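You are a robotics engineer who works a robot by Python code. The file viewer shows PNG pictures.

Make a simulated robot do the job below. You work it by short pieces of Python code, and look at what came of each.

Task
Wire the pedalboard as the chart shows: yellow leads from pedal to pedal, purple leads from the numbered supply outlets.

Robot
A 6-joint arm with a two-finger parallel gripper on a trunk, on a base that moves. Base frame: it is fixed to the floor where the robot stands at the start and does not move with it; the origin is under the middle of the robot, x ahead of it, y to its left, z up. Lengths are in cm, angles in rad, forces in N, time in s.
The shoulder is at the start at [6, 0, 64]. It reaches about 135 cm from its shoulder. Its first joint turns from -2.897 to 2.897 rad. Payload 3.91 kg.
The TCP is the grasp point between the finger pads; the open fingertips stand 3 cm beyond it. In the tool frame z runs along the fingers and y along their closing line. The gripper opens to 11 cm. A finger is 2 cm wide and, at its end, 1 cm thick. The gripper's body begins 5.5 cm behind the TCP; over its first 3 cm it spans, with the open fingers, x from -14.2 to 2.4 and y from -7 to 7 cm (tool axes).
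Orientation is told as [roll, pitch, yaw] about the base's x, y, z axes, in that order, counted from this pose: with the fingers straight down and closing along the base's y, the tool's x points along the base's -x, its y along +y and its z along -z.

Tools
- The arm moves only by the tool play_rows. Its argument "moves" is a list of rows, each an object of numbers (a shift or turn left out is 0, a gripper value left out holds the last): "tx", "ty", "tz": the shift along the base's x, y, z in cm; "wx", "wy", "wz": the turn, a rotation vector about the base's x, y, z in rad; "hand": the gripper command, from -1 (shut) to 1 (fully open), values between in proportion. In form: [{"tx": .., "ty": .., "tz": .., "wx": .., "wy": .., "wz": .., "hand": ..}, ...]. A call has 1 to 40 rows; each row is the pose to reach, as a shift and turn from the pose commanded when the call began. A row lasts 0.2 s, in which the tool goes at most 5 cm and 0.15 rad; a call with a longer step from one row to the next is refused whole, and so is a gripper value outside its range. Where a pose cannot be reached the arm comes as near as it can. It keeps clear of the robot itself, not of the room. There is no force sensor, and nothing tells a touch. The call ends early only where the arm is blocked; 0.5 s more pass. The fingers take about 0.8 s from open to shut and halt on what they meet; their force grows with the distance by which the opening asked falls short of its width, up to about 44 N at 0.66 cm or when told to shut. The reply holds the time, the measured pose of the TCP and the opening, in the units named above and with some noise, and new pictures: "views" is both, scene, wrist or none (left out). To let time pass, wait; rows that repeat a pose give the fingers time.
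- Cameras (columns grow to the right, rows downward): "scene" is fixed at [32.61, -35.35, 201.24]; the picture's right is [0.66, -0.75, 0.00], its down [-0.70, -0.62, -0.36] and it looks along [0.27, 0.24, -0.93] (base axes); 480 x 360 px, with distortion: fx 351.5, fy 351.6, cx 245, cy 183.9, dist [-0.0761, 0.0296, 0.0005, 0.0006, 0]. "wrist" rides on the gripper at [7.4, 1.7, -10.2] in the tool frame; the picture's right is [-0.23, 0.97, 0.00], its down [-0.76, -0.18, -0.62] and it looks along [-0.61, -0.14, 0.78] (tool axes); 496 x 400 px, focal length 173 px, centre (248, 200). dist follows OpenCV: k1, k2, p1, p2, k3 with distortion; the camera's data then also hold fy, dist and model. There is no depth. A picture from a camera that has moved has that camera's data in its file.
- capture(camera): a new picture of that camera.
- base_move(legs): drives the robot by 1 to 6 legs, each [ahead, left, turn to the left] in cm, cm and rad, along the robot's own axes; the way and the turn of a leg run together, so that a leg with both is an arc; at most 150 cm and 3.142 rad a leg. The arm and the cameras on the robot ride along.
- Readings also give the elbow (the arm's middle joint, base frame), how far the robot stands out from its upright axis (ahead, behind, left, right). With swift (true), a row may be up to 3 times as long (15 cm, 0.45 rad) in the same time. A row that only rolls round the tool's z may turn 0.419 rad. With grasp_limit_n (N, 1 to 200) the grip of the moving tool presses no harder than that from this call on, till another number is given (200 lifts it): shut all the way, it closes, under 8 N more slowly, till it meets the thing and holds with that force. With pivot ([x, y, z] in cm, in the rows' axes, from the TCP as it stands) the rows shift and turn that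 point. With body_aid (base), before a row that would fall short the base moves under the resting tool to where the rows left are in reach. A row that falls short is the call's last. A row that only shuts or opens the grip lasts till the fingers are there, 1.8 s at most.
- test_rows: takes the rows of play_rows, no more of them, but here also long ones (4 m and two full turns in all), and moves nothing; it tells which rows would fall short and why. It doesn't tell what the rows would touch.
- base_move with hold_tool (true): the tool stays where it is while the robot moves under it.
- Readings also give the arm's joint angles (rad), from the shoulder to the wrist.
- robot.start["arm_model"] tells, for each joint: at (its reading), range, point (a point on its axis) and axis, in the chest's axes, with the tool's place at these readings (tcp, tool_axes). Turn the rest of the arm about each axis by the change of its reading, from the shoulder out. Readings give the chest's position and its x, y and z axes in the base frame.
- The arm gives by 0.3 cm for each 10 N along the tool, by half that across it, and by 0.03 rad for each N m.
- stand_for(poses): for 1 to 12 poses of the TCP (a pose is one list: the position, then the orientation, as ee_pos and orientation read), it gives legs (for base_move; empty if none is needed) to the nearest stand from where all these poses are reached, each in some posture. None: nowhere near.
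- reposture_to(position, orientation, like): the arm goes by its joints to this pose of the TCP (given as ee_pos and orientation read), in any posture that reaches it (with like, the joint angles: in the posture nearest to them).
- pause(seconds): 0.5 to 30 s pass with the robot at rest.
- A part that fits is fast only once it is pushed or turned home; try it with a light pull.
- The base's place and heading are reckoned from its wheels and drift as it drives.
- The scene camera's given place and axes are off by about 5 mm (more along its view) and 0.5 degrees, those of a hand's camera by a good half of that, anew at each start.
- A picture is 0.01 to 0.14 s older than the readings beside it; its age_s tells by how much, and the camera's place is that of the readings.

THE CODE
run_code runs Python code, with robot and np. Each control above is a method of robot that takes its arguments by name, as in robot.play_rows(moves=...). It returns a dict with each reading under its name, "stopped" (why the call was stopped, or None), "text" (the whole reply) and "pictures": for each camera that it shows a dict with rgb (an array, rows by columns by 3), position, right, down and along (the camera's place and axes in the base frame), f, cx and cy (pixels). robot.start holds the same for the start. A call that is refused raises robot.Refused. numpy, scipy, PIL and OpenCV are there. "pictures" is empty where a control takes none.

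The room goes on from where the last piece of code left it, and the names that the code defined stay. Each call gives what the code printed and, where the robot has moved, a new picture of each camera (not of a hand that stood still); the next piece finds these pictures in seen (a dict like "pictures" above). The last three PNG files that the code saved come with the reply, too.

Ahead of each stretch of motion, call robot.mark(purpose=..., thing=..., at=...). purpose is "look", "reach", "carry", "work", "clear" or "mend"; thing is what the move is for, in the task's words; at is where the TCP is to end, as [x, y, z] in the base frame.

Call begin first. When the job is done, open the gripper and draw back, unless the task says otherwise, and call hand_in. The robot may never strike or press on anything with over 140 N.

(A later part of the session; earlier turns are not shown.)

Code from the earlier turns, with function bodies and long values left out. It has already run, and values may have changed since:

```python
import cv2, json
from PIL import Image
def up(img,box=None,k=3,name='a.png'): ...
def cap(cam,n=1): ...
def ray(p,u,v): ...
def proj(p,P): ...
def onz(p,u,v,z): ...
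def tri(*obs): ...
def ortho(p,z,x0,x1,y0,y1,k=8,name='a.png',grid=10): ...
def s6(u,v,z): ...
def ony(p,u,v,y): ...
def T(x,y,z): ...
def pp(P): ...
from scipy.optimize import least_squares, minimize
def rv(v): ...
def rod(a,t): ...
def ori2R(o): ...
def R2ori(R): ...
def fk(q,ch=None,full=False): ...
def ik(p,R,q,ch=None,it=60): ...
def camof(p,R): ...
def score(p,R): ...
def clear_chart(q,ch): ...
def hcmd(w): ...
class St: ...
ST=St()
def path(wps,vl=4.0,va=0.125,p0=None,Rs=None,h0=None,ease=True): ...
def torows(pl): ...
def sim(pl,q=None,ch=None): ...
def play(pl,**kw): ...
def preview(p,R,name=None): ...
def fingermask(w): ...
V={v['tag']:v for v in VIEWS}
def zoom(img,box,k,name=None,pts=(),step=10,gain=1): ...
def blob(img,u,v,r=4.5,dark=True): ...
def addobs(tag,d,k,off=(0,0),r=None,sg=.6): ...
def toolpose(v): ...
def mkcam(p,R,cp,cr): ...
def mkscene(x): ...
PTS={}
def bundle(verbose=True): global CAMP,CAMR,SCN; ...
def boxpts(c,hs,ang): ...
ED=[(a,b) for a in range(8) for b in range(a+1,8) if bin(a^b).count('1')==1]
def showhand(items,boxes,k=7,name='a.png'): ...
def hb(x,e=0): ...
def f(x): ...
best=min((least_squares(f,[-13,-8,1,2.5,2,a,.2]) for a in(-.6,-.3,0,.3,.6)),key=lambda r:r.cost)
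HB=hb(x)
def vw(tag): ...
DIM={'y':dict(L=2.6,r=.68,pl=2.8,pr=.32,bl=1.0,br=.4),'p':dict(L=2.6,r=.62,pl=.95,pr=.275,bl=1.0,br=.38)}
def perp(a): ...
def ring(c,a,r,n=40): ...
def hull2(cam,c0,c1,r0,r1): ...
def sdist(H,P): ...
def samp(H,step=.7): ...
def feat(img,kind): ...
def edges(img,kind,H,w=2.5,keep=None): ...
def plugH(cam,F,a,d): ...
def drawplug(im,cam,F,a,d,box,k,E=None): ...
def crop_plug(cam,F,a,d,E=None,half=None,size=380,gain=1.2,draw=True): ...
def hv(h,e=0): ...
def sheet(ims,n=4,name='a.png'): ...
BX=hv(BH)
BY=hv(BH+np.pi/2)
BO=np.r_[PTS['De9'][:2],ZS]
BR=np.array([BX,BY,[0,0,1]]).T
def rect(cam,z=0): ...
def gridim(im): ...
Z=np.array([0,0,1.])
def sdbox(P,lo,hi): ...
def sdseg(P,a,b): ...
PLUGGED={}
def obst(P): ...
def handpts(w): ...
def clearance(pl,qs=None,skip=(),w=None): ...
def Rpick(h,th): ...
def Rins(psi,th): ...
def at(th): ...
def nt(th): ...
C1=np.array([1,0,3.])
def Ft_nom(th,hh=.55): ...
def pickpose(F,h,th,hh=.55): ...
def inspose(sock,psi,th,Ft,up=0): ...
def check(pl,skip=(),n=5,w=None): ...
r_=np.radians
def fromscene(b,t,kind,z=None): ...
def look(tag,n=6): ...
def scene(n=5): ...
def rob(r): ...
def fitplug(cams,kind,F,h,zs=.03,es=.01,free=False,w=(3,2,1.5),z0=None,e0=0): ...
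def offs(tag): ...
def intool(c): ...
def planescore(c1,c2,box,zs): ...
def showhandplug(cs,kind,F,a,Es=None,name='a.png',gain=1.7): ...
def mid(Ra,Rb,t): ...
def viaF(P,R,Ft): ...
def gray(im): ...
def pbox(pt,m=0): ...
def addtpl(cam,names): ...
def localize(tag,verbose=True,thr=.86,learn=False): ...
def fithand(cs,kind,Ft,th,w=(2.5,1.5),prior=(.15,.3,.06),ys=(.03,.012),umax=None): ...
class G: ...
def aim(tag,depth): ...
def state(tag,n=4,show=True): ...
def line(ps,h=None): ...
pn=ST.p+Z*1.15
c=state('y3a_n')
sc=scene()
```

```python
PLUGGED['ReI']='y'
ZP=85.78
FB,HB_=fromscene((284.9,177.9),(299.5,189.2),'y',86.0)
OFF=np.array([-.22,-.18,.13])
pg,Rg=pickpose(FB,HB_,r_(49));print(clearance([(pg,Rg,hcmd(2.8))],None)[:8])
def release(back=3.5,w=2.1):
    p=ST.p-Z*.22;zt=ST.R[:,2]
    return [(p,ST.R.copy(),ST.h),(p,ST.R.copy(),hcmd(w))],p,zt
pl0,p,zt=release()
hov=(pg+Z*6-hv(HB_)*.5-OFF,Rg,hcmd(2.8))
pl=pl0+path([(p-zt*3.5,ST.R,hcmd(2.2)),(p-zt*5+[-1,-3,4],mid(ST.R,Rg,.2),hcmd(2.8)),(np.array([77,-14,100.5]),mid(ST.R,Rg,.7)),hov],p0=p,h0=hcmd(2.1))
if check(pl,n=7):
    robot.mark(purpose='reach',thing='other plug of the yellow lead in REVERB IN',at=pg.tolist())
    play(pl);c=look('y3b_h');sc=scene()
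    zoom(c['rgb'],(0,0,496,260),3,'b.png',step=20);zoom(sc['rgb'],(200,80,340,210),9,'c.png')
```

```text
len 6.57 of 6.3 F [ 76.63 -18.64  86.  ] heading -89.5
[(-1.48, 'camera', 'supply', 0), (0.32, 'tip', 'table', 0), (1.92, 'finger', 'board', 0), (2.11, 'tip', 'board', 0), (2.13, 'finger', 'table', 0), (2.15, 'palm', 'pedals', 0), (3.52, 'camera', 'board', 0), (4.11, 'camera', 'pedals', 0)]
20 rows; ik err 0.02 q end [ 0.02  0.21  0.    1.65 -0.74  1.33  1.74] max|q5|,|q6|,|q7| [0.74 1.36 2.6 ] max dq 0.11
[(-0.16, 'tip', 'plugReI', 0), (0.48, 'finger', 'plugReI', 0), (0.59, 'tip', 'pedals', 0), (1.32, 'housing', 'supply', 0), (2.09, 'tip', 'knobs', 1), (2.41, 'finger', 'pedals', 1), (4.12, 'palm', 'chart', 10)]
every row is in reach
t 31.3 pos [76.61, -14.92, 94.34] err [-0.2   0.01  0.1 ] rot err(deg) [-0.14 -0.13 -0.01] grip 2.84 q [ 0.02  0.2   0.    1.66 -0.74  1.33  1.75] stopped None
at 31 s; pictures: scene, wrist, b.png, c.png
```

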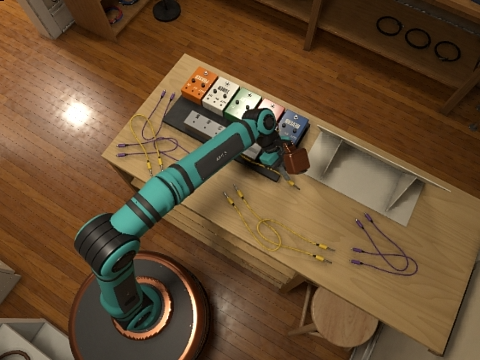

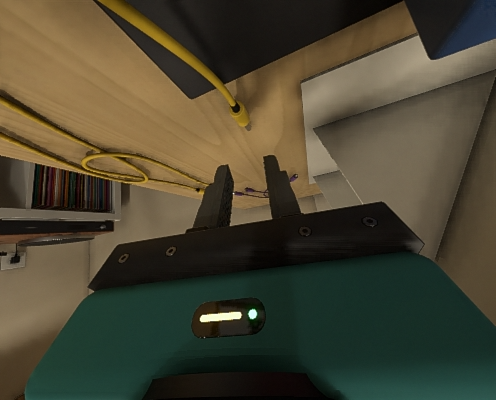

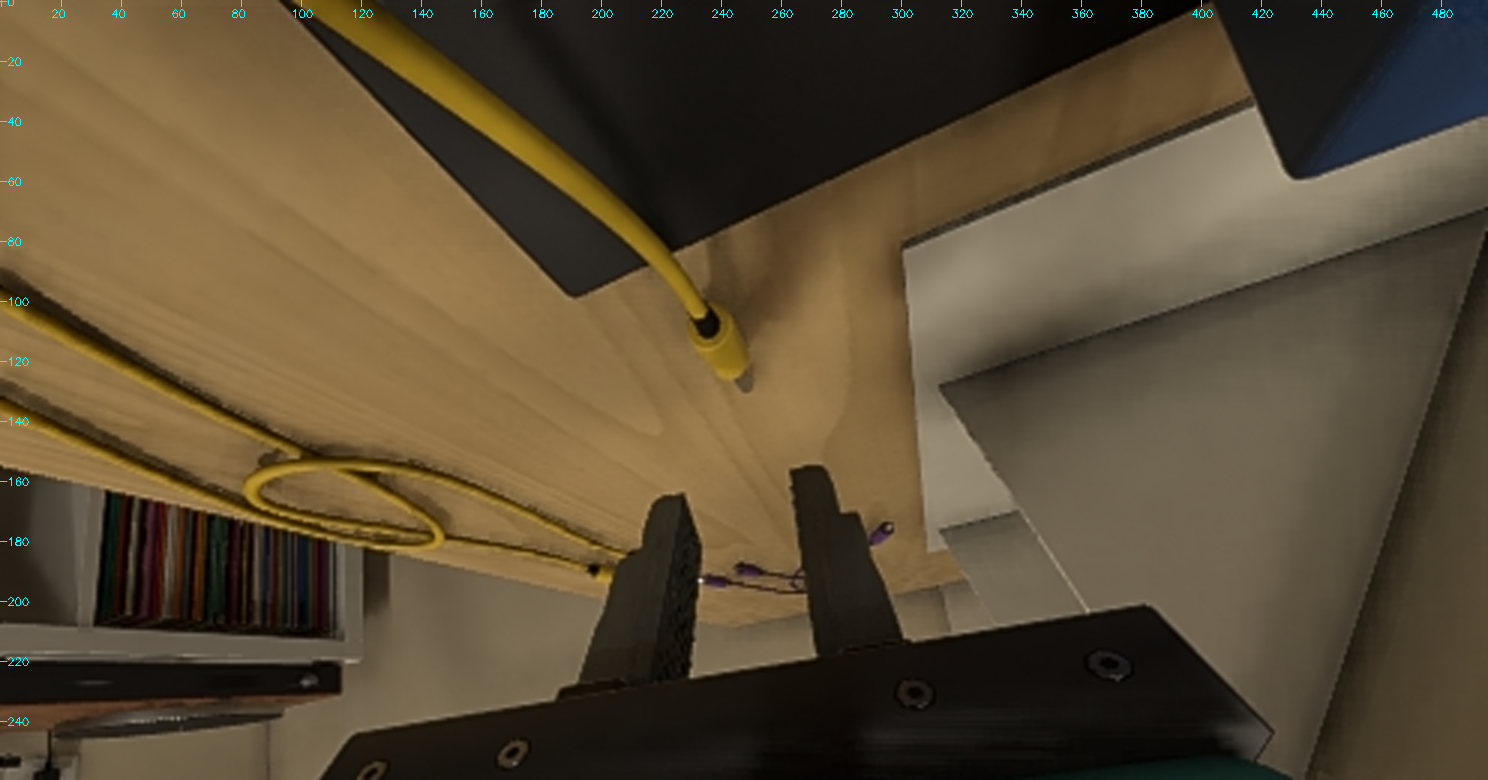

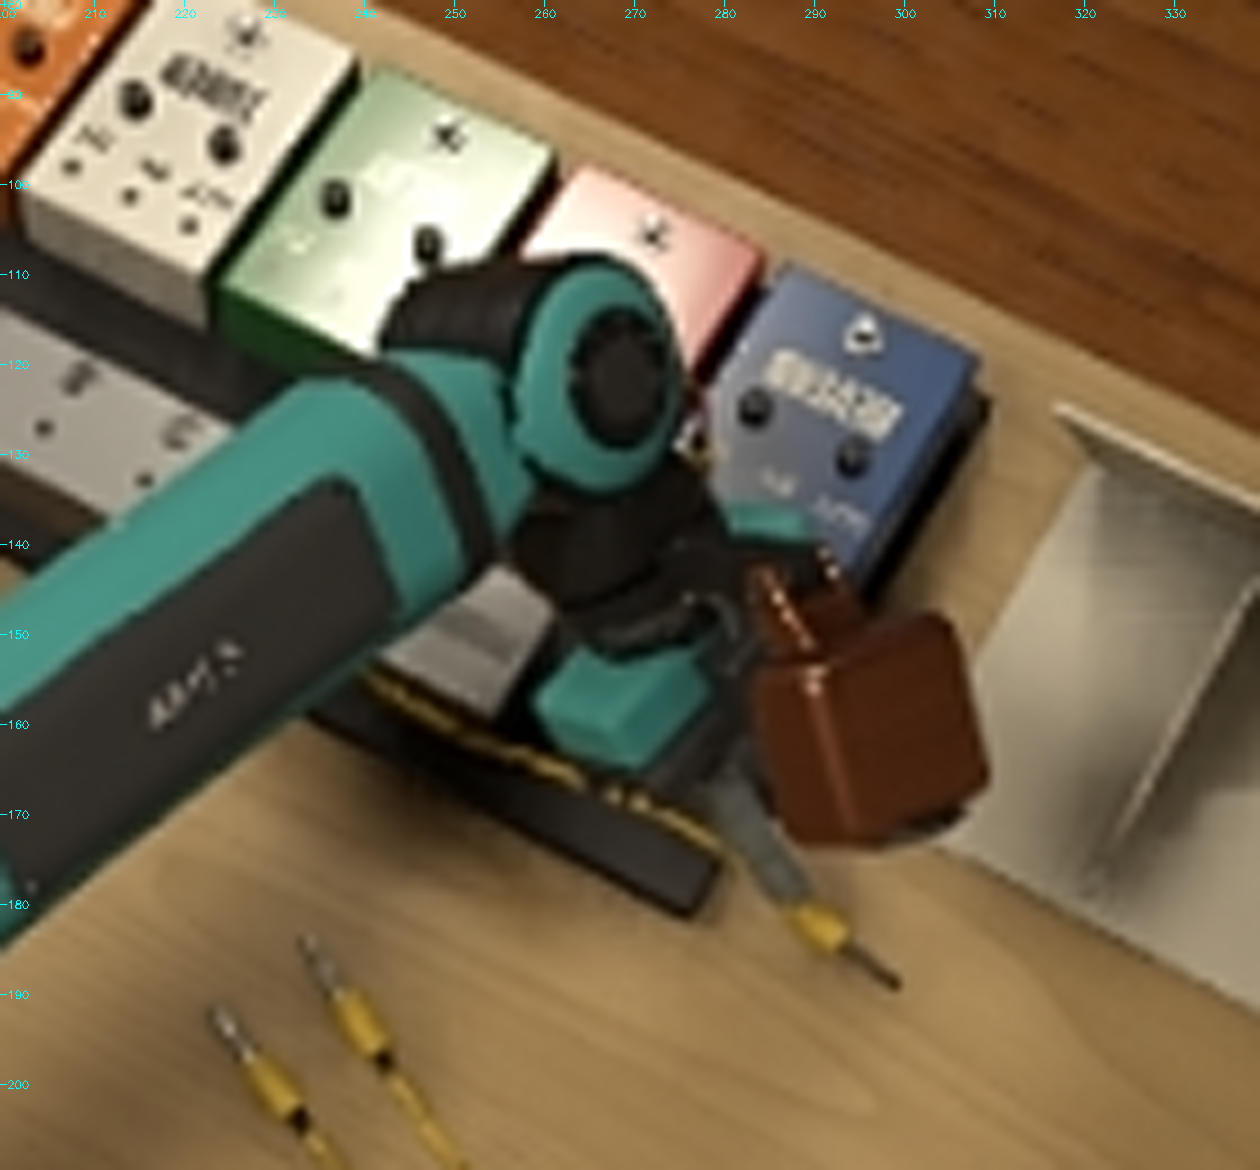

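```python
c=vw('y3b_h')
def fitkp(obs,kind,F,h,e=0,tipdown=None):
    """obs: (cam, s along axis from the face, u, v, sigma)"""
    def f(x):
        a=hv(x[3],x[4]);r=[(proj(cm,x[:3]+a*s_)[0]-[u,v])/sg for cm,s_,u,v,sg in obs]
        return np.concatenate(r)
    x=least_squares(f,np.r_[F,h,e]).x;return x,f(x)
x,res=fitkp([(SCN,-3.55,284.9,177.9,.4),(SCN,2.85,299.5,189.2,.4),(c,-2.55,235.6,107.8,.5),(c,2.6,248.3,127.3,.6)],'y',FB,HB_);print(x[:3],np.degrees(x[3:]),res,'tip z',x[2]+2.7*np.sin(x[4]))
F,a,d,Es,x=fitplug([c],'y',x[:3],x[3],zs=.05,es=.02,e0=x[4],w=(2,1.5));print(F,np.degrees(x[3:5]))
sheet([crop_plug(c,F,a,d,Es[0][0],size=500,gain=1.8),crop_plug(c,F,a,d,size=500,draw=False,gain=1.8),crop_plug(sc,F,a,d,size=500)],3)
```

```text
[ 76.79 -18.62  85.89] [-84.25 -13.03] [ 1.06 -0.09  0.3  -0.84 -0.26 -0.06 -0.38 -0.03] tip z 85.28468377234798
[ 76.8  -18.69  85.92] [-84.46 -12.03]
at 31 s; pictures: a.png
```

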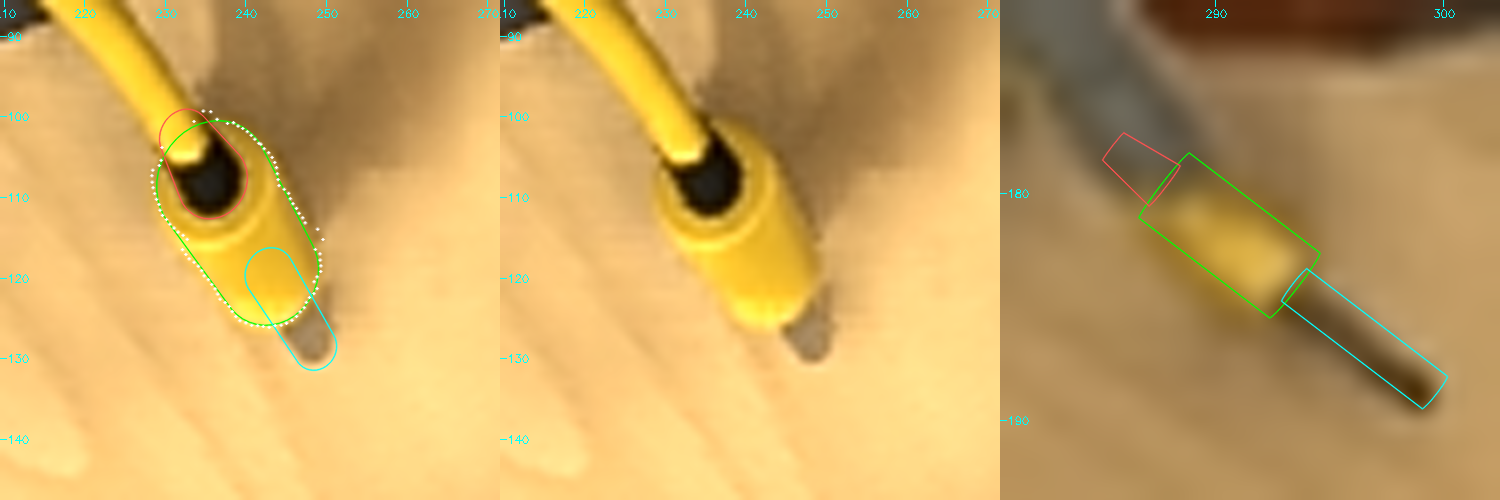

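```python
def pickpose(F,h,th,hh=.6,e=0,ds=0): R=Rpick(h,th-e);return np.array(F)-R@(Ft_nom(th,hh)+ds*at(th)),R
FB,HB_,EB=F,x[3],x[4]
for th in(42,44,46):
    pg,Rg=pickpose(FB,HB_,r_(th),.7,EB);print(th,clearance([(pg,Rg,hcmd(2.8))],None)[:5])
    Ft=Ft_nom(r_(th),.7);pi_,Ri=inspose('DeO',r_(17),r_(th),Ft,.43);print('   ins',clearance([(pi_,Ri,hcmd(1.3))],None)[:5],sim([(pi_,Ri,0)],np.array([0,.1,0,1.7,.3,.6,2.6])))
```

```text
42 [(-0.07, 'camera', 'supply', 0), (0.44, 'tip', 'table', 0), (2.39, 'finger', 'table', 0), (2.52, 'finger', 'board', 0), (2.63, 'tip', 'board', 0)]
   ins [(0.73, 'tip', 'pedals', 0), (1.81, 'housing', 'supply', 0), (2.32, 'tip', 'knobs', 0), (2.54, 'finger', 'pedals', 0), (4.24, 'housing', 'board', 0)] (array([[-0.1 ,  0.08,  0.  ,  1.81,  0.25,  0.55,  2.78]]), array([0.]))
44 [(0.46, 'camera', 'supply', 0), (0.46, 'tip', 'table', 0), (2.45, 'finger', 'table', 0), (2.57, 'finger', 'board', 0), (2.65, 'tip', 'board', 0)]
   ins [(0.73, 'tip', 'pedals', 0), (1.72, 'housing', 'supply', 0), (2.33, 'tip', 'knobs', 0), (2.49, 'finger', 'pedals', 0), (3.69, 'housing', 'board', 0)] (array([[-0.1 ,  0.07,  0.  ,  1.82,  0.29,  0.5 ,  2.75]]), array([0.]))
46 [(0.47, 'tip', 'table', 0), (0.99, 'camera', 'supply', 0), (2.5, 'finger', 'table', 0), (2.61, 'finger', 'board', 0), (2.69, 'tip', 'board', 0)]
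   ins [(0.73, 'tip', 'pedals', 0), (1.63, 'housing', 'supply', 0), (2.35, 'tip', 'knobs', 0), (2.43, 'finger', 'pedals', 0), (3.14, 'housing', 'board', 0)] (array([[-0.1 ,  0.06,  0.  ,  1.84,  0.33,  0.46,  2.71]]), array([0.]))
at 31 s; pictures: none, as the robot has not moved
```

```python
def grasp(tag,kind,F,h,th,hh=.6,e=0,ds=0,run=True,w=2.8,minc=.25):
    o,_=offs(tag);pg,Rg=pickpose(F,h,th,hh,e,ds)
    pl=path([(pg-o+Z*1.2,Rg,hcmd(w)),(pg-o,Rg,hcmd(w))],vl=2.2) if ST.p[2]-pg[2]>2.2 else path([(pg-o,Rg,hcmd(w))],vl=1.5)
    pl.append((pl[-1][0],Rg,-1.0))
    cl=clearance([(p+o,R,hh_) for p,R,hh_ in pl],sim(pl)[0]);print('offset',o,cl[:5])
    t=robot.test_rows(moves=torows(pl))['text']
    if 'every row' not in t or min(c[0] for c in cl if c[1:3] not in(('tip','table'),('tip','board')))<minc: print('NOT RUN',t);return None
    if not run: return None
    play(pl);G.kind=kind;G.th=th;G.Ft=Ft_nom(th,hh)+ds*at(th);G.ctag=tag+'c';c=look(G.ctag)
    Ft_,aT,t_,Es=fithand([c],kind,G.Ft,th,prior=(.15,.1,.04));showhandplug([c],kind,Ft_,aT,Es);G.fit=(Ft_,t_)
    return c
c=grasp('y3b_h','y',FB,HB_,r_(46),.7,EB)
sc=scene();zoom(sc['rgb'],(190,70,340,210),8,'c.png');
```

```text
offset [-0.21 -0.01  0.1 ] [(0.47, 'tip', 'table', 3), (0.99, 'camera', 'supply', 3), (2.5, 'finger', 'table', 3), (2.61, 'finger', 'board', 3), (2.69, 'tip', 'board', 3)]
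t 32.9 pos [76.61, -16.19, 88.66] err [-0.15 -0.08  0.09] rot err(deg) [0.17 0.02 0.12] grip 1.25 q [ 0.08  0.2   0.    1.73 -0.6   1.17  1.62] stopped None
in hand: theta 43.2 h 0.635 s 1.628 y -0.037 yaw 0.1 tip [-2.46 -0.03  5.76]
at 33 s; pictures: scene, wrist, a.png, c.png
```

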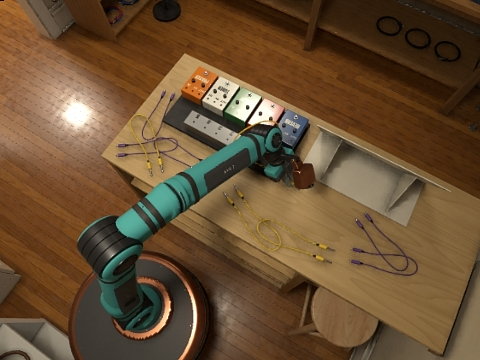

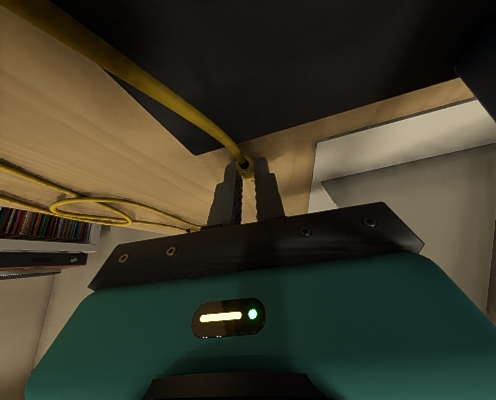

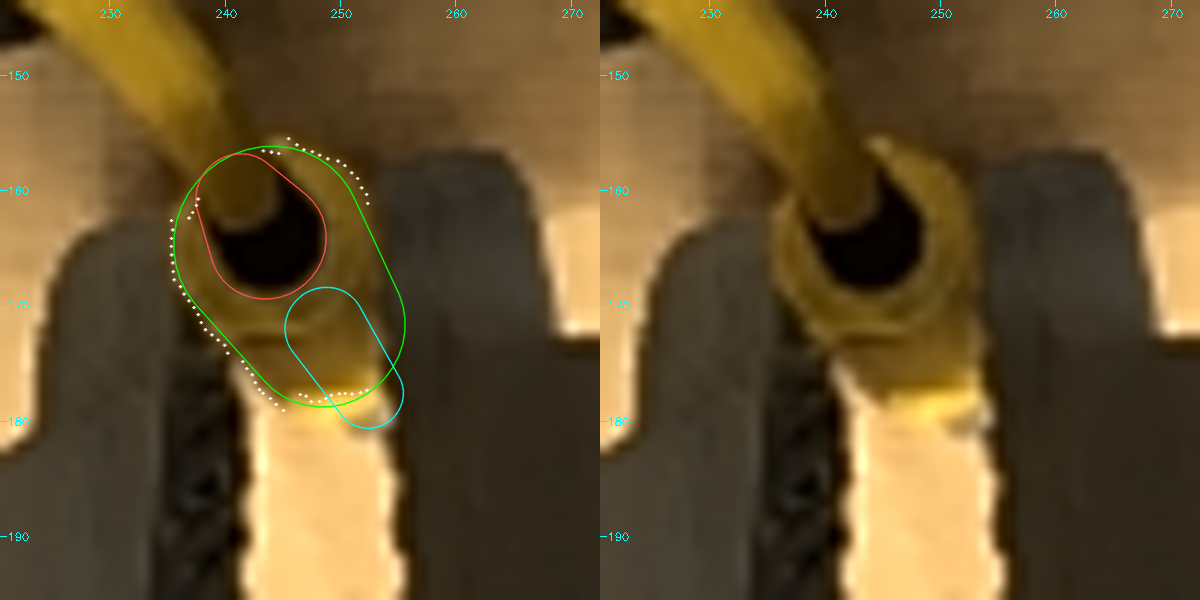

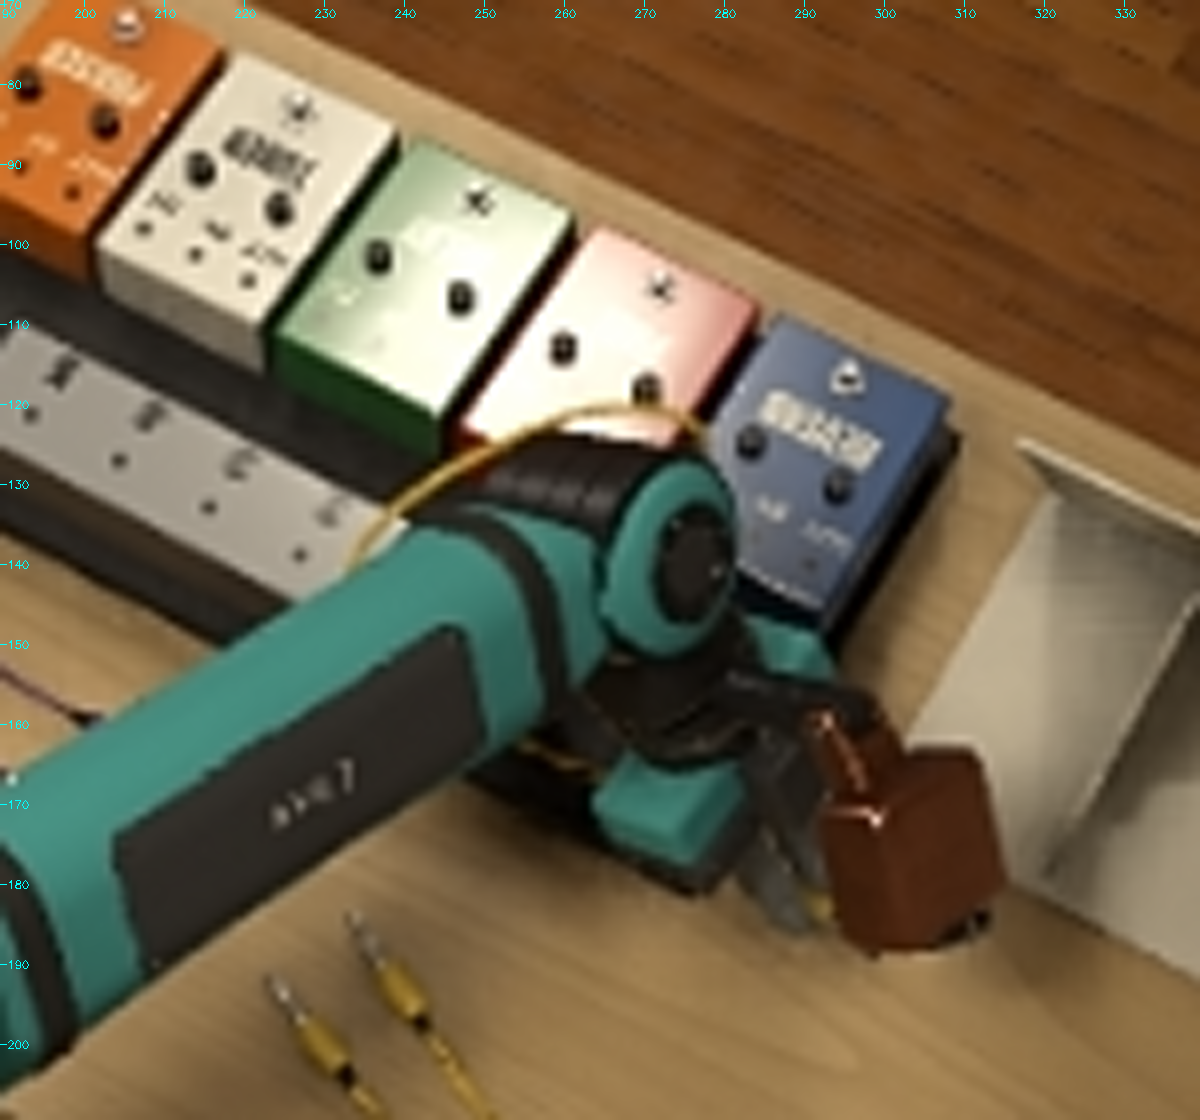

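```python
OFFI=np.array([-.36,-.28,.12])
def carry(sock,psi,vias,hover=1.3,run=True,vl=3.5,va=.12,minc=.6,name=''):
    """vias: (F position, fraction of the turn or a rotation)"""
    G.sock=sock;G.psi=psi;ph,Rh=inspose(sock,psi,G.th,G.Ft,DIM[G.kind]['pl']+hover);ph=ph-OFFI
    pl=path([viaF(P,mid(ST.R,Rh,t) if np.isscalar(t) else t,G.Ft) for P,t in vias]+[(ph,Rh)],vl=vl,va=va)
    qs,es=sim(pl);cl=clearance(pl[1:],qs[1:],w=1.3)
    T_=np.array([p+R@(G.Ft+at(G.th)*s_) for p,R,h in pl[2:] for s_ in(DIM[G.kind]['pl'],0)]);pc=min((round(float(d.min()),2),k) for k,d in obst(T_).items())
    pi_,Ri=inspose(sock,psi,G.th,G.Ft,.2)
    print(len(pl),'rows; ik',es.max().round(2),'q',qs[-1],'max',np.abs(qs[:,4:]).max(0),'dq',np.abs(np.diff(qs,axis=0)).max().round(2),'\n',cl[:4],'plug',pc,'\n seated',clearance([(pi_,Ri,hcmd(2.1))])[:4])
    t=robot.test_rows(moves=torows(pl[:40]))['text']
    if 'every row' not in t or cl[0][0]<minc or es.max()>.5 or len(pl)>40: print('NOT RUN',t);return False
    if not run: return True
    robot.mark(purpose='carry',thing=name,at=(ph-Z*(DIM[G.kind]['pl']+hover)).tolist());G.name=name
    play(pl);G.htag=sock+'_i';c=look(G.htag);localize(G.htag,learn=True);sc=scene()
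    Ft_,aT,t_,Es=fithand([c],G.kind,G.Ft,G.th,prior=(.15,.15,.06));G.fit2=(Ft_,t_)
    showhandplug([vw(G.ctag),c],G.kind,G.Ft,at(G.th));zoom(c['rgb'],(0,0,496,300),3,'b.png',step=20);zoom(sc['rgb'],(110,40,350,230),5.5,'c.png')
    return True
F0=ST.p+ST.R@G.Ft
carry('DeO',r_(17),[(F0+[-.5,0,4],.02),([73,-13,98],.25),([71.5,0,102],.7),([77.5,10.5,100.5],.97)],name='yellow plug into DELAY OUT')
```

```text
20 rows; ik 0.02 q [-0.1   0.06  0.    1.79  0.28  0.52  2.76] max [0.59 1.32 2.78] dq 0.11 
 [(2.34, 'housing', 'supply', 18), (4.23, 'tip', 'pedals', 18), (4.27, 'tip', 'knobs', 18), (5.45, 'tip', 'board', 0)] plug (1.18, 'pedals') 
 seated [(0.5, 'tip', 'pedals', 0), (1.63, 'housing', 'supply', 0), (2.2, 'finger', 'pedals', 0), (2.24, 'tip', 'knobs', 0)]
t 37.7 pos [81.49, 10.51, 98.47] err [-0.34  0.01  0.12] rot err(deg) [0.03 0.3  0.17] grip 1.25 q [-0.1   0.05  0.    1.79  0.28  0.53  2.76] stopped None
loc DeO_i 26 pts, median err 0.1 corr [-0.05 -0.05 -0.04] [-0.01 -0.03 -0.03] actual-cmd [-0.35 -0.1   0.06] [-0.03  0.25  0.05]
in hand: theta 46.3 h 0.707 s 1.535 y -0.011 yaw 0.2 tip [-2.59 -0.    5.45]
at 38 s; pictures: scene, wrist, a.png, b.png, c.png
```

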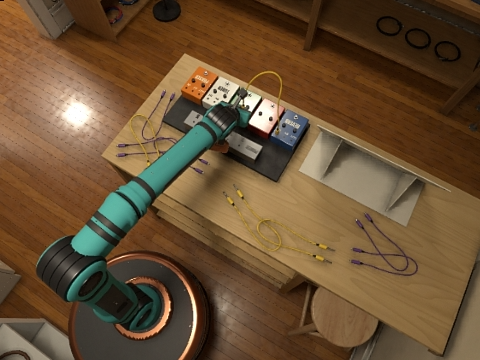

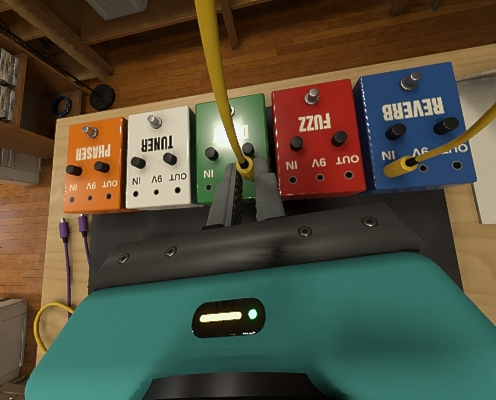

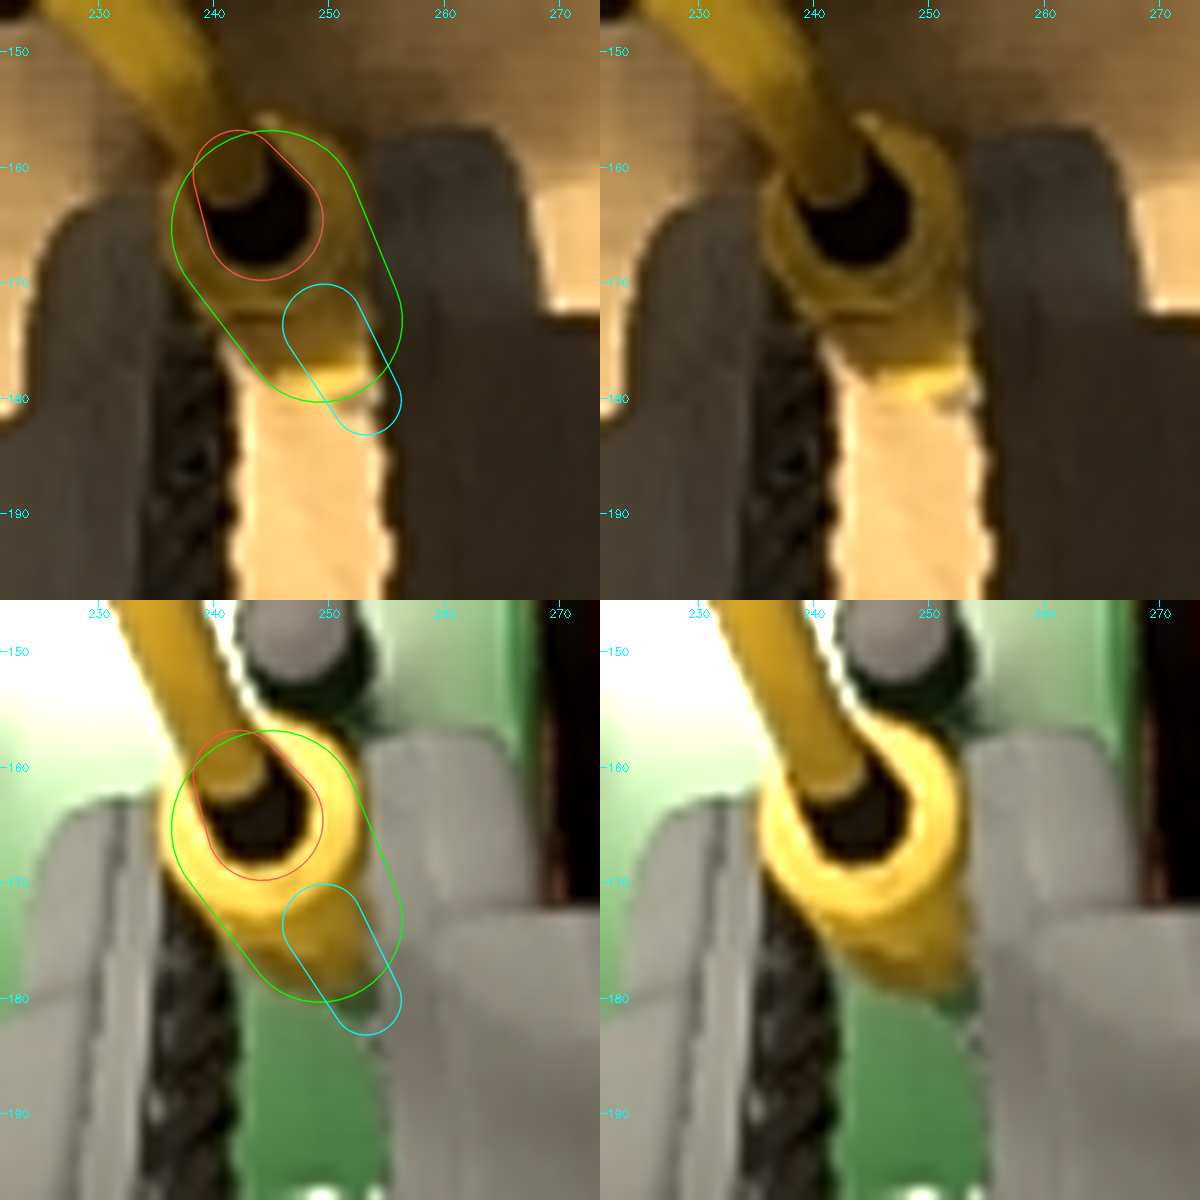

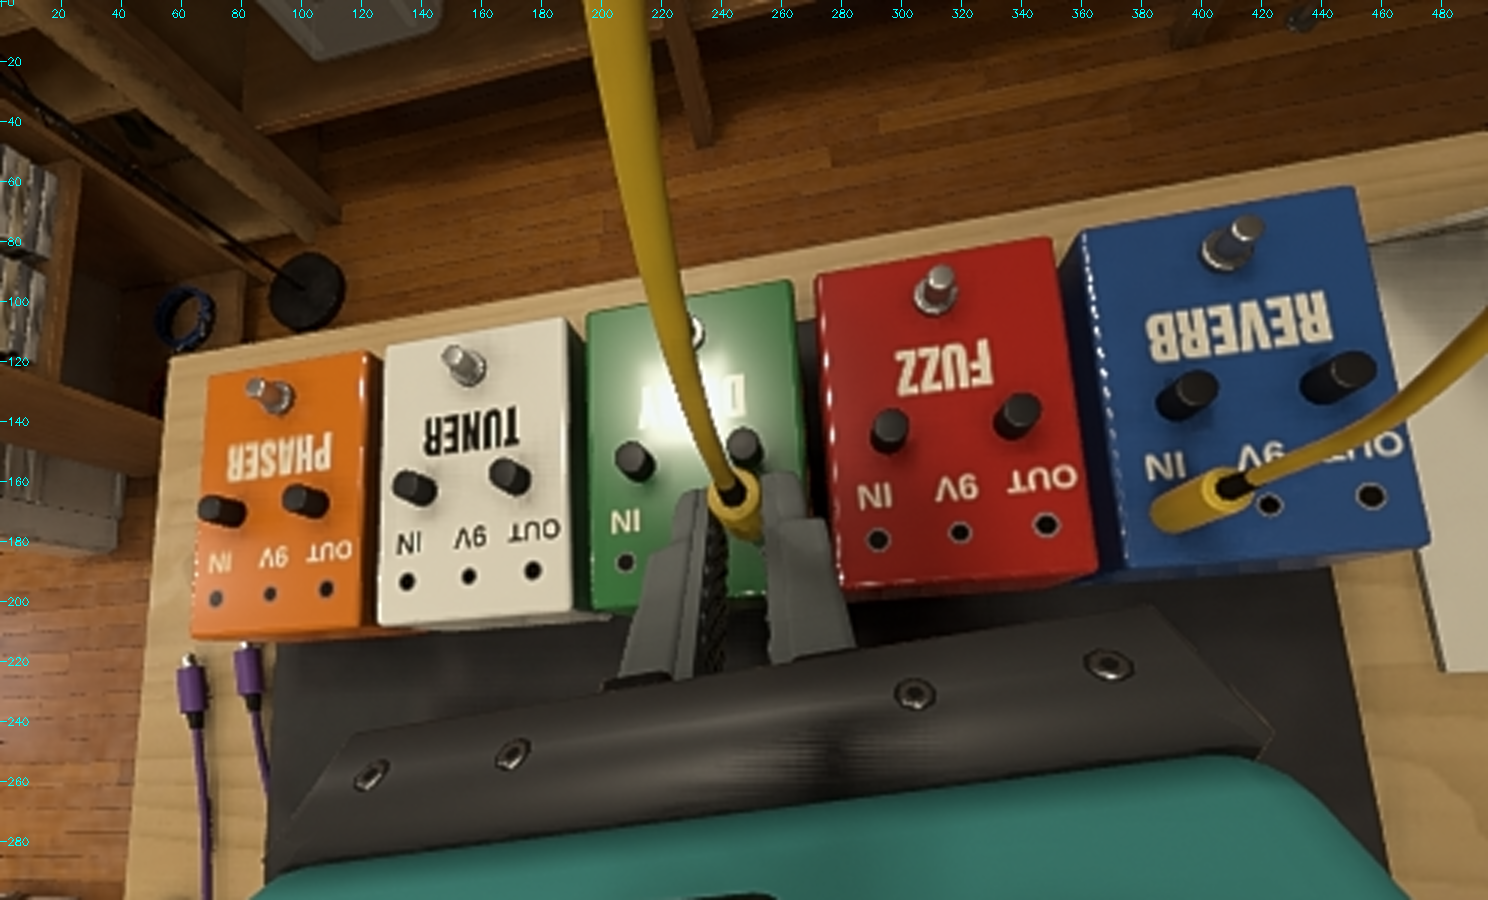

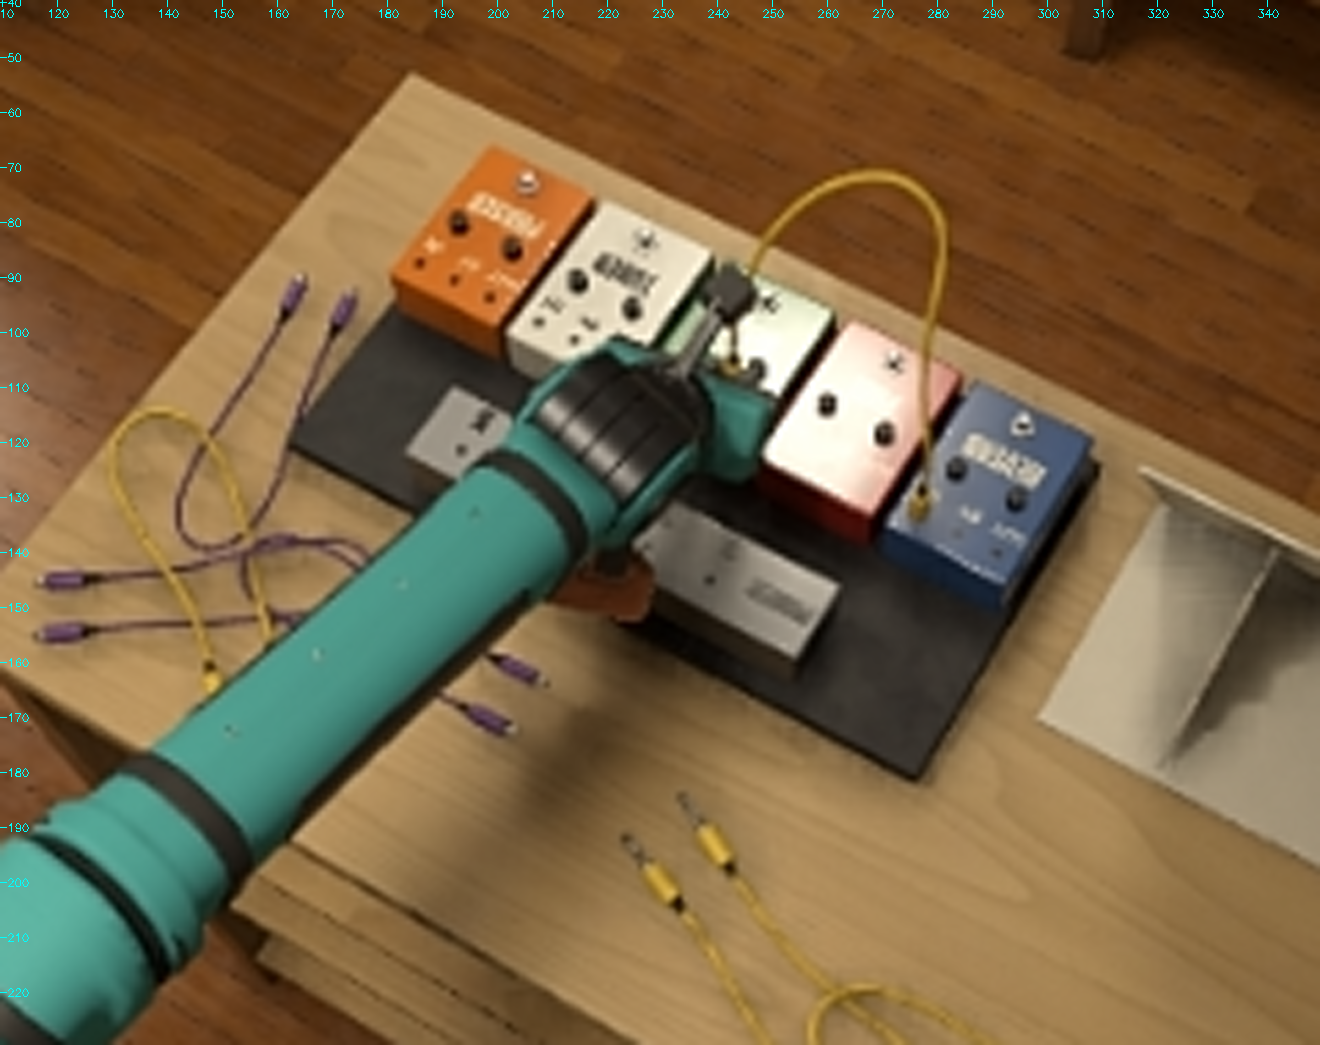

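```python
def seated(tags,sock,kind,z0=.1,draw=True):
    cs=[vw(t) for t in tags];d=dict(DIM[kind]);x=np.array([z0,d['L']])
    def un(x): dd=dict(d);dd['L']=x[1];return PTS[sock]+Z*x[0],-Z,dd
    for ww in(3,1.5):
        Es=[edges(c['rgb'],kind,plugH(c,*un(x)),ww) for c in cs]
        x=least_squares(lambda x:np.concatenate([rob(sdist(plugH(c,*un(x)),E)/.4)*wt for c,(E,wt) in zip(cs,Es) if len(E)]+[[(x[1]-d['L'])/.5]]),x).x
    print(sock,'face over top',x[0].round(2),'rear over top',x.sum().round(2))
    dd=un(x)[2];dd['pl']=.01
    return [crop_plug(c,PTS[sock]+Z*x[0],-Z,dd,E[0],size=500,gain=1.5) for c,E in zip(cs,Es)]+[crop_plug(cs[0],PTS[sock]+Z*x[0],-Z,dd,size=500,gain=1.5,draw=False)]
sheet(seated(['DeO_i'],'ReI','y'),2)
```

```text
ReI face over top 0.0 rear over top 2.6
at 38 s; pictures: a.png
```

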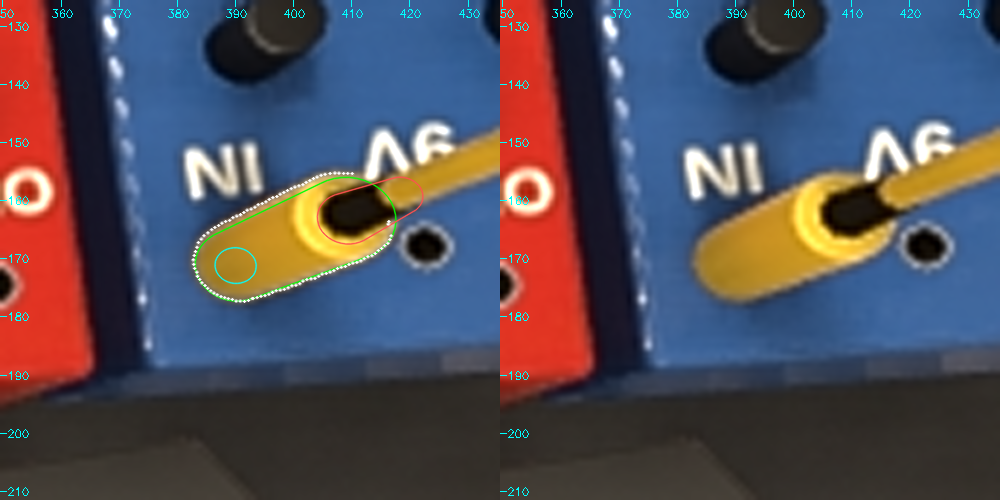

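```python
DIM['y'].update(L=2.6,r=.65,pl=2.8)
p,R=V['y3a_n']['tp'];Fs=R.T@(PTS['ReI']-p);aS=R.T@(-Z);t=np.arctan2(-aS[0],aS[2]);print(Fs,aS,np.degrees(t),(Fs-C1)@nt(t),(Fs-C1)@at(t))
c=vw('y3a_n');Ft_,aT,t_,Es=fithand([c],'y',Fs,t,prior=(.15,.02,.06),ys=(.1,.02))
ims=[crop_plug(intool(c),Fs,aS,DIM['y'],Es[0][0],half=20,size=600,gain=1.2)]
Ft_,aT,t_,Es=fithand([c],'y',Fs,t,prior=(.15,.5,.06),ys=(.1,.02))
c=vw('DeO_i');Ft_,aT,t_,Es=fithand([c],'y',Ft_nom(G.th,.7)+.2*at(G.th),G.th,prior=(.15,.02,.06),ys=(.1,.02))
ims+=[crop_plug(intool(c),Ft_,aT,DIM['y'],Es[0][0],half=20,size=600,gain=1.2)];sheet(ims,2)
Ft_,aT,t_,Es=fithand([c],'y',Ft_nom(G.th,.7)+.2*at(G.th),G.th,prior=(.15,.5,.06),ys=(.1,.02))
```

```text
[-0.81 -0.    4.15] [-0.66 -0.    0.75] 41.01115506423871 0.6107576774274912 2.0490126367869848
in hand: theta 41.1 h 0.539 s 2.048 y -0.01 yaw 0.3 tip [-2.59  0.01  6.3 ]
in hand: theta 39.9 h 0.613 s 1.723 y 0.029 yaw 0.1 tip [-2.37  0.04  6.08]
in hand: theta 46.0 h 0.601 s 1.935 y -0.06 yaw 0.2 tip [-2.82 -0.05  5.86]
in hand: theta 44.4 h 0.786 s 1.337 y 0.011 yaw -0.2 tip [-2.46 -0.    5.41]
at 38 s; pictures: a.png
```

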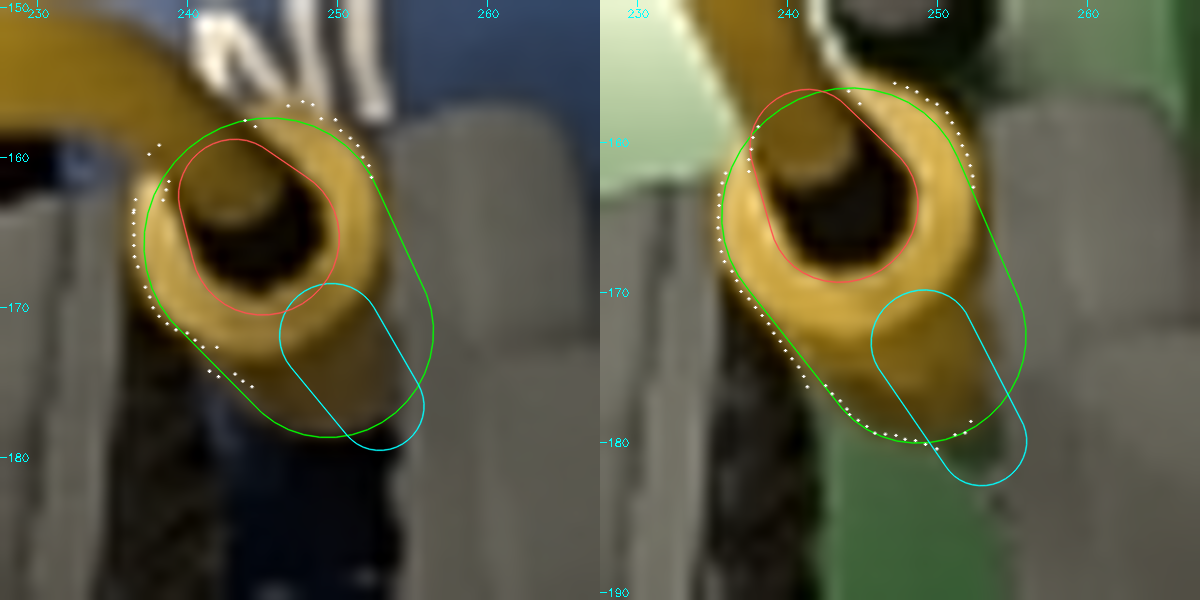

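```python
def sethand(th,h,s_,y=0): G.th=r_(th);G.Ft=C1+h*nt(G.th)+s_*at(G.th)+np.array([0,y,0])
def lean(tag):
    """commanded orientation that stands the plug upright"""
    R=V[tag]['tp'][1];a=R@at(G.th);w=np.cross(a,-Z);return rv(w)@V[tag]['cmd'][1],rv(w)@R
def aimp(tag,depth,fix=True):
    p,R=V[tag]['tp'];Rc=V[tag]['cmd'][1]
    if fix: Rc,R=lean(tag)
    tip=p+R@(G.Ft+at(G.th)*DIM[G.kind]['pl']);return (V[tag]['cmd'][0]+(PTS[G.sock]-Z*depth-tip),Rc,ST.h)
def enter(depth=.7):
    robot.mark(purpose='work',thing=G.name,at=aimp(G.htag,DIM[G.kind]['pl'])[0].tolist())
    p,R=V[G.htag]['tp'];print('tip-socket at hover',p+R@(G.Ft+at(G.th)*DIM[G.kind]['pl'])-PTS[G.sock])
    play([aimp(G.htag,z) for z in(-.8,-.4,-.1,depth/2,depth)])
    c=state(G.sock+'_j');dz=offs(G.sock+'_j')[0][2]-offs(G.htag)[0][2];print('held back by',dz.round(2));return dz
def facez(tag):
    p,R=V[tag]['tp'];return (p+R@G.Ft-PTS[G.sock])[2]
def press(over=.75,zs=(1.4,2.1,2.7)):
    pl_=DIM[G.kind]['pl'];play([aimp(G.htag,z) for z in(*zs,pl_+over*.6,pl_+over)])
    state(G.sock+'_k');dz=offs(G.sock+'_k')[0][2]-offs(G.htag)[0][2];print('pressed: deflection',dz.round(2));return dz
def pull(dz,amt=.3):
    play(line([ST.p+Z*dz*.6,ST.p+Z*(dz+amt)]));G.amt=amt
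    state(G.sock+'_m');mv=facez(G.sock+'_m')-facez(G.sock+'_k');print('pull: plug rose by',mv.round(3),'of',amt);return mv
sethand(45.7,.67,1.85,-.02)
dz=enter()
if dz<.15:
    dz=press(.6)
    if dz>.4: pull(dz)
showhandplug([vw(G.htag),vw([t for t in V if t.startswith('DeO')][-1])],'y',G.Ft,at(G.th),gain=1.2)
```

```text
tip-socket at hover [0.03 0.21 1.07]
t 39.1 pos [81.68, 10.25, 96.77] err [-0.13 -0.04  0.18] rot err(deg) [-0.09  0.45 -0.06] grip 1.25 q [-0.1   0.05  0.    1.81  0.29  0.5   2.74] stopped None
loc DeO_j 26 pts, median err 0.06 corr [-0.2  -0.04 -0.08] [ 0.02 -0.    0.06] actual-cmd [-0.38 -0.1   0.1 ] [-0.1   0.4  -0.01]
DeO_j tip-socket [-0.04 -0.01 -0.67] face over top 2.13
held back by 0.03
t 40.6 pos [81.54, 10.2, 95.21] err [-0.27 -0.09  1.32] rot err(deg) [-0.57  3.3  -0.05] grip 1.25 q [-0.1   0.07  0.    1.81  0.27  0.54  2.76] stopped None
loc DeO_k 24 pts, median err 0.06 corr [-0.09 -0.09  0.06] [-0.03 -0.02  0.03] actual-cmd [-0.41 -0.18  1.4 ] [-0.61  3.27 -0.02]
DeO_k tip-socket [-0.38 -0.15 -2.17] face over top 0.63
pressed: deflection 1.34
t 41.4 pos [81.54, 10.21, 95.24] err [-0.27 -0.08 -0.29] rot err(deg) [-0.58  3.05 -0.01] grip 1.25 q [-0.1   0.07  0.    1.81  0.27  0.54  2.77] stopped None
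loc DeO_m 24 pts, median err 0.04 corr [-0.1  -0.09  0.05] [-0.03  0.    0.  ] actual-cmd [-0.43 -0.18 -0.22] [-0.57  3.03 -0.07]
DeO_m tip-socket [-0.37 -0.14 -2.15] face over top 0.65
pull: plug rose by 0.02 of 0.3
at 41 s; pictures: scene, wrist, a.png
```

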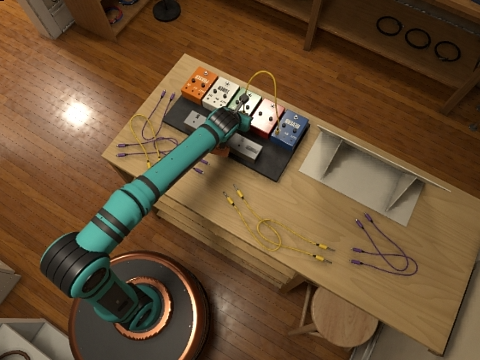

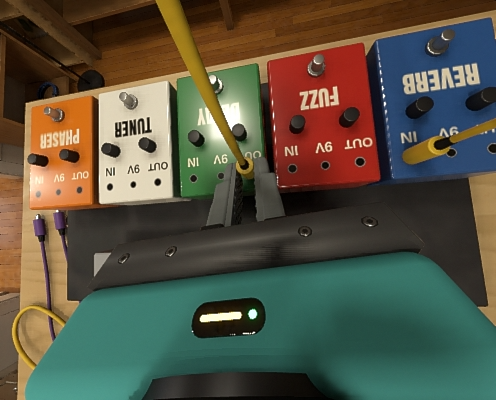

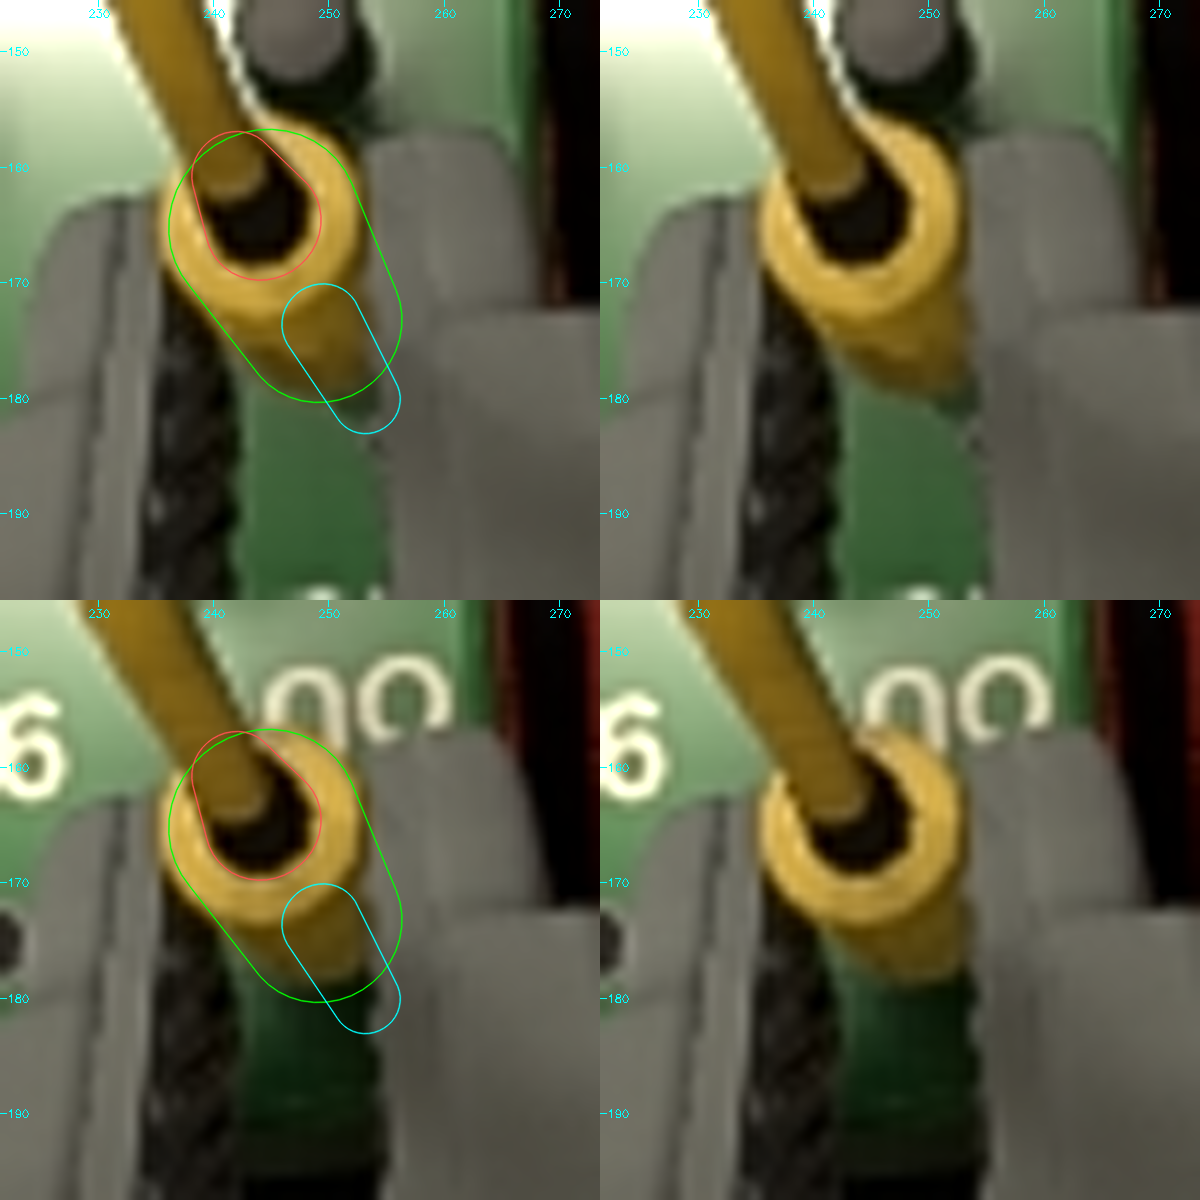

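```python
sc=scene(8);p,R=V['DeO_m']['tp']
B=(p+HB@R.T-BO)@BR;print(B)
def wire(im,cam,P,edges_,box,k,col=(0,255,0)):
    uv=(proj(cam,P)-box[:2]+.5)*k
    for a,b in edges_: cv2.line(im,tuple(uv[a].astype(int).tolist()),tuple(uv[b].astype(int).tolist()),col,1,cv2.LINE_AA)
box=np.array([195,110,270,170]);k=10
im=zoom(sc['rgb'],tuple(box),k,gain=2);im0=im.copy();wire(im,SCN,p+hb(best.x,.5)@R.T,ED,box,k)
SB=np.array([BO+BX*i+BY*j+Z*kk for i in(-13,-7) for j in(-14.85,14.85) for kk in(-5,0)]);wire(im,SCN,SB,ED,box,k,(0,255,255))
Image.fromarray(np.hstack([im,im0])).save('b.png')
def ringh(tag,sock,kind):
    c=vw(tag);d=DIM[kind];out=[]
    ims=[]
    for z in(0,.3,.6):
        ims.append(crop_plug(c,PTS[sock]+Z*z,-Z,dict(d,pl=.01),half=18,size=450,gain=1.2))
    return ims
sheet(ringh('y3a_n','ReI','y')+ringh('DeO_m','DeO','y'),3)
```

```text
[[-18.45  -0.2    4.59]
 [-17.1    0.35   0.03]
 [-18.59  -5.41   3.92]
 [-17.24  -4.87  -0.64]
 [-16.79  -0.31   5.06]
 [-15.44   0.24   0.51]
 [-16.93  -5.52   4.4 ]
 [-15.59  -4.97  -0.16]]
at 41 s; pictures: b.png, a.png
```

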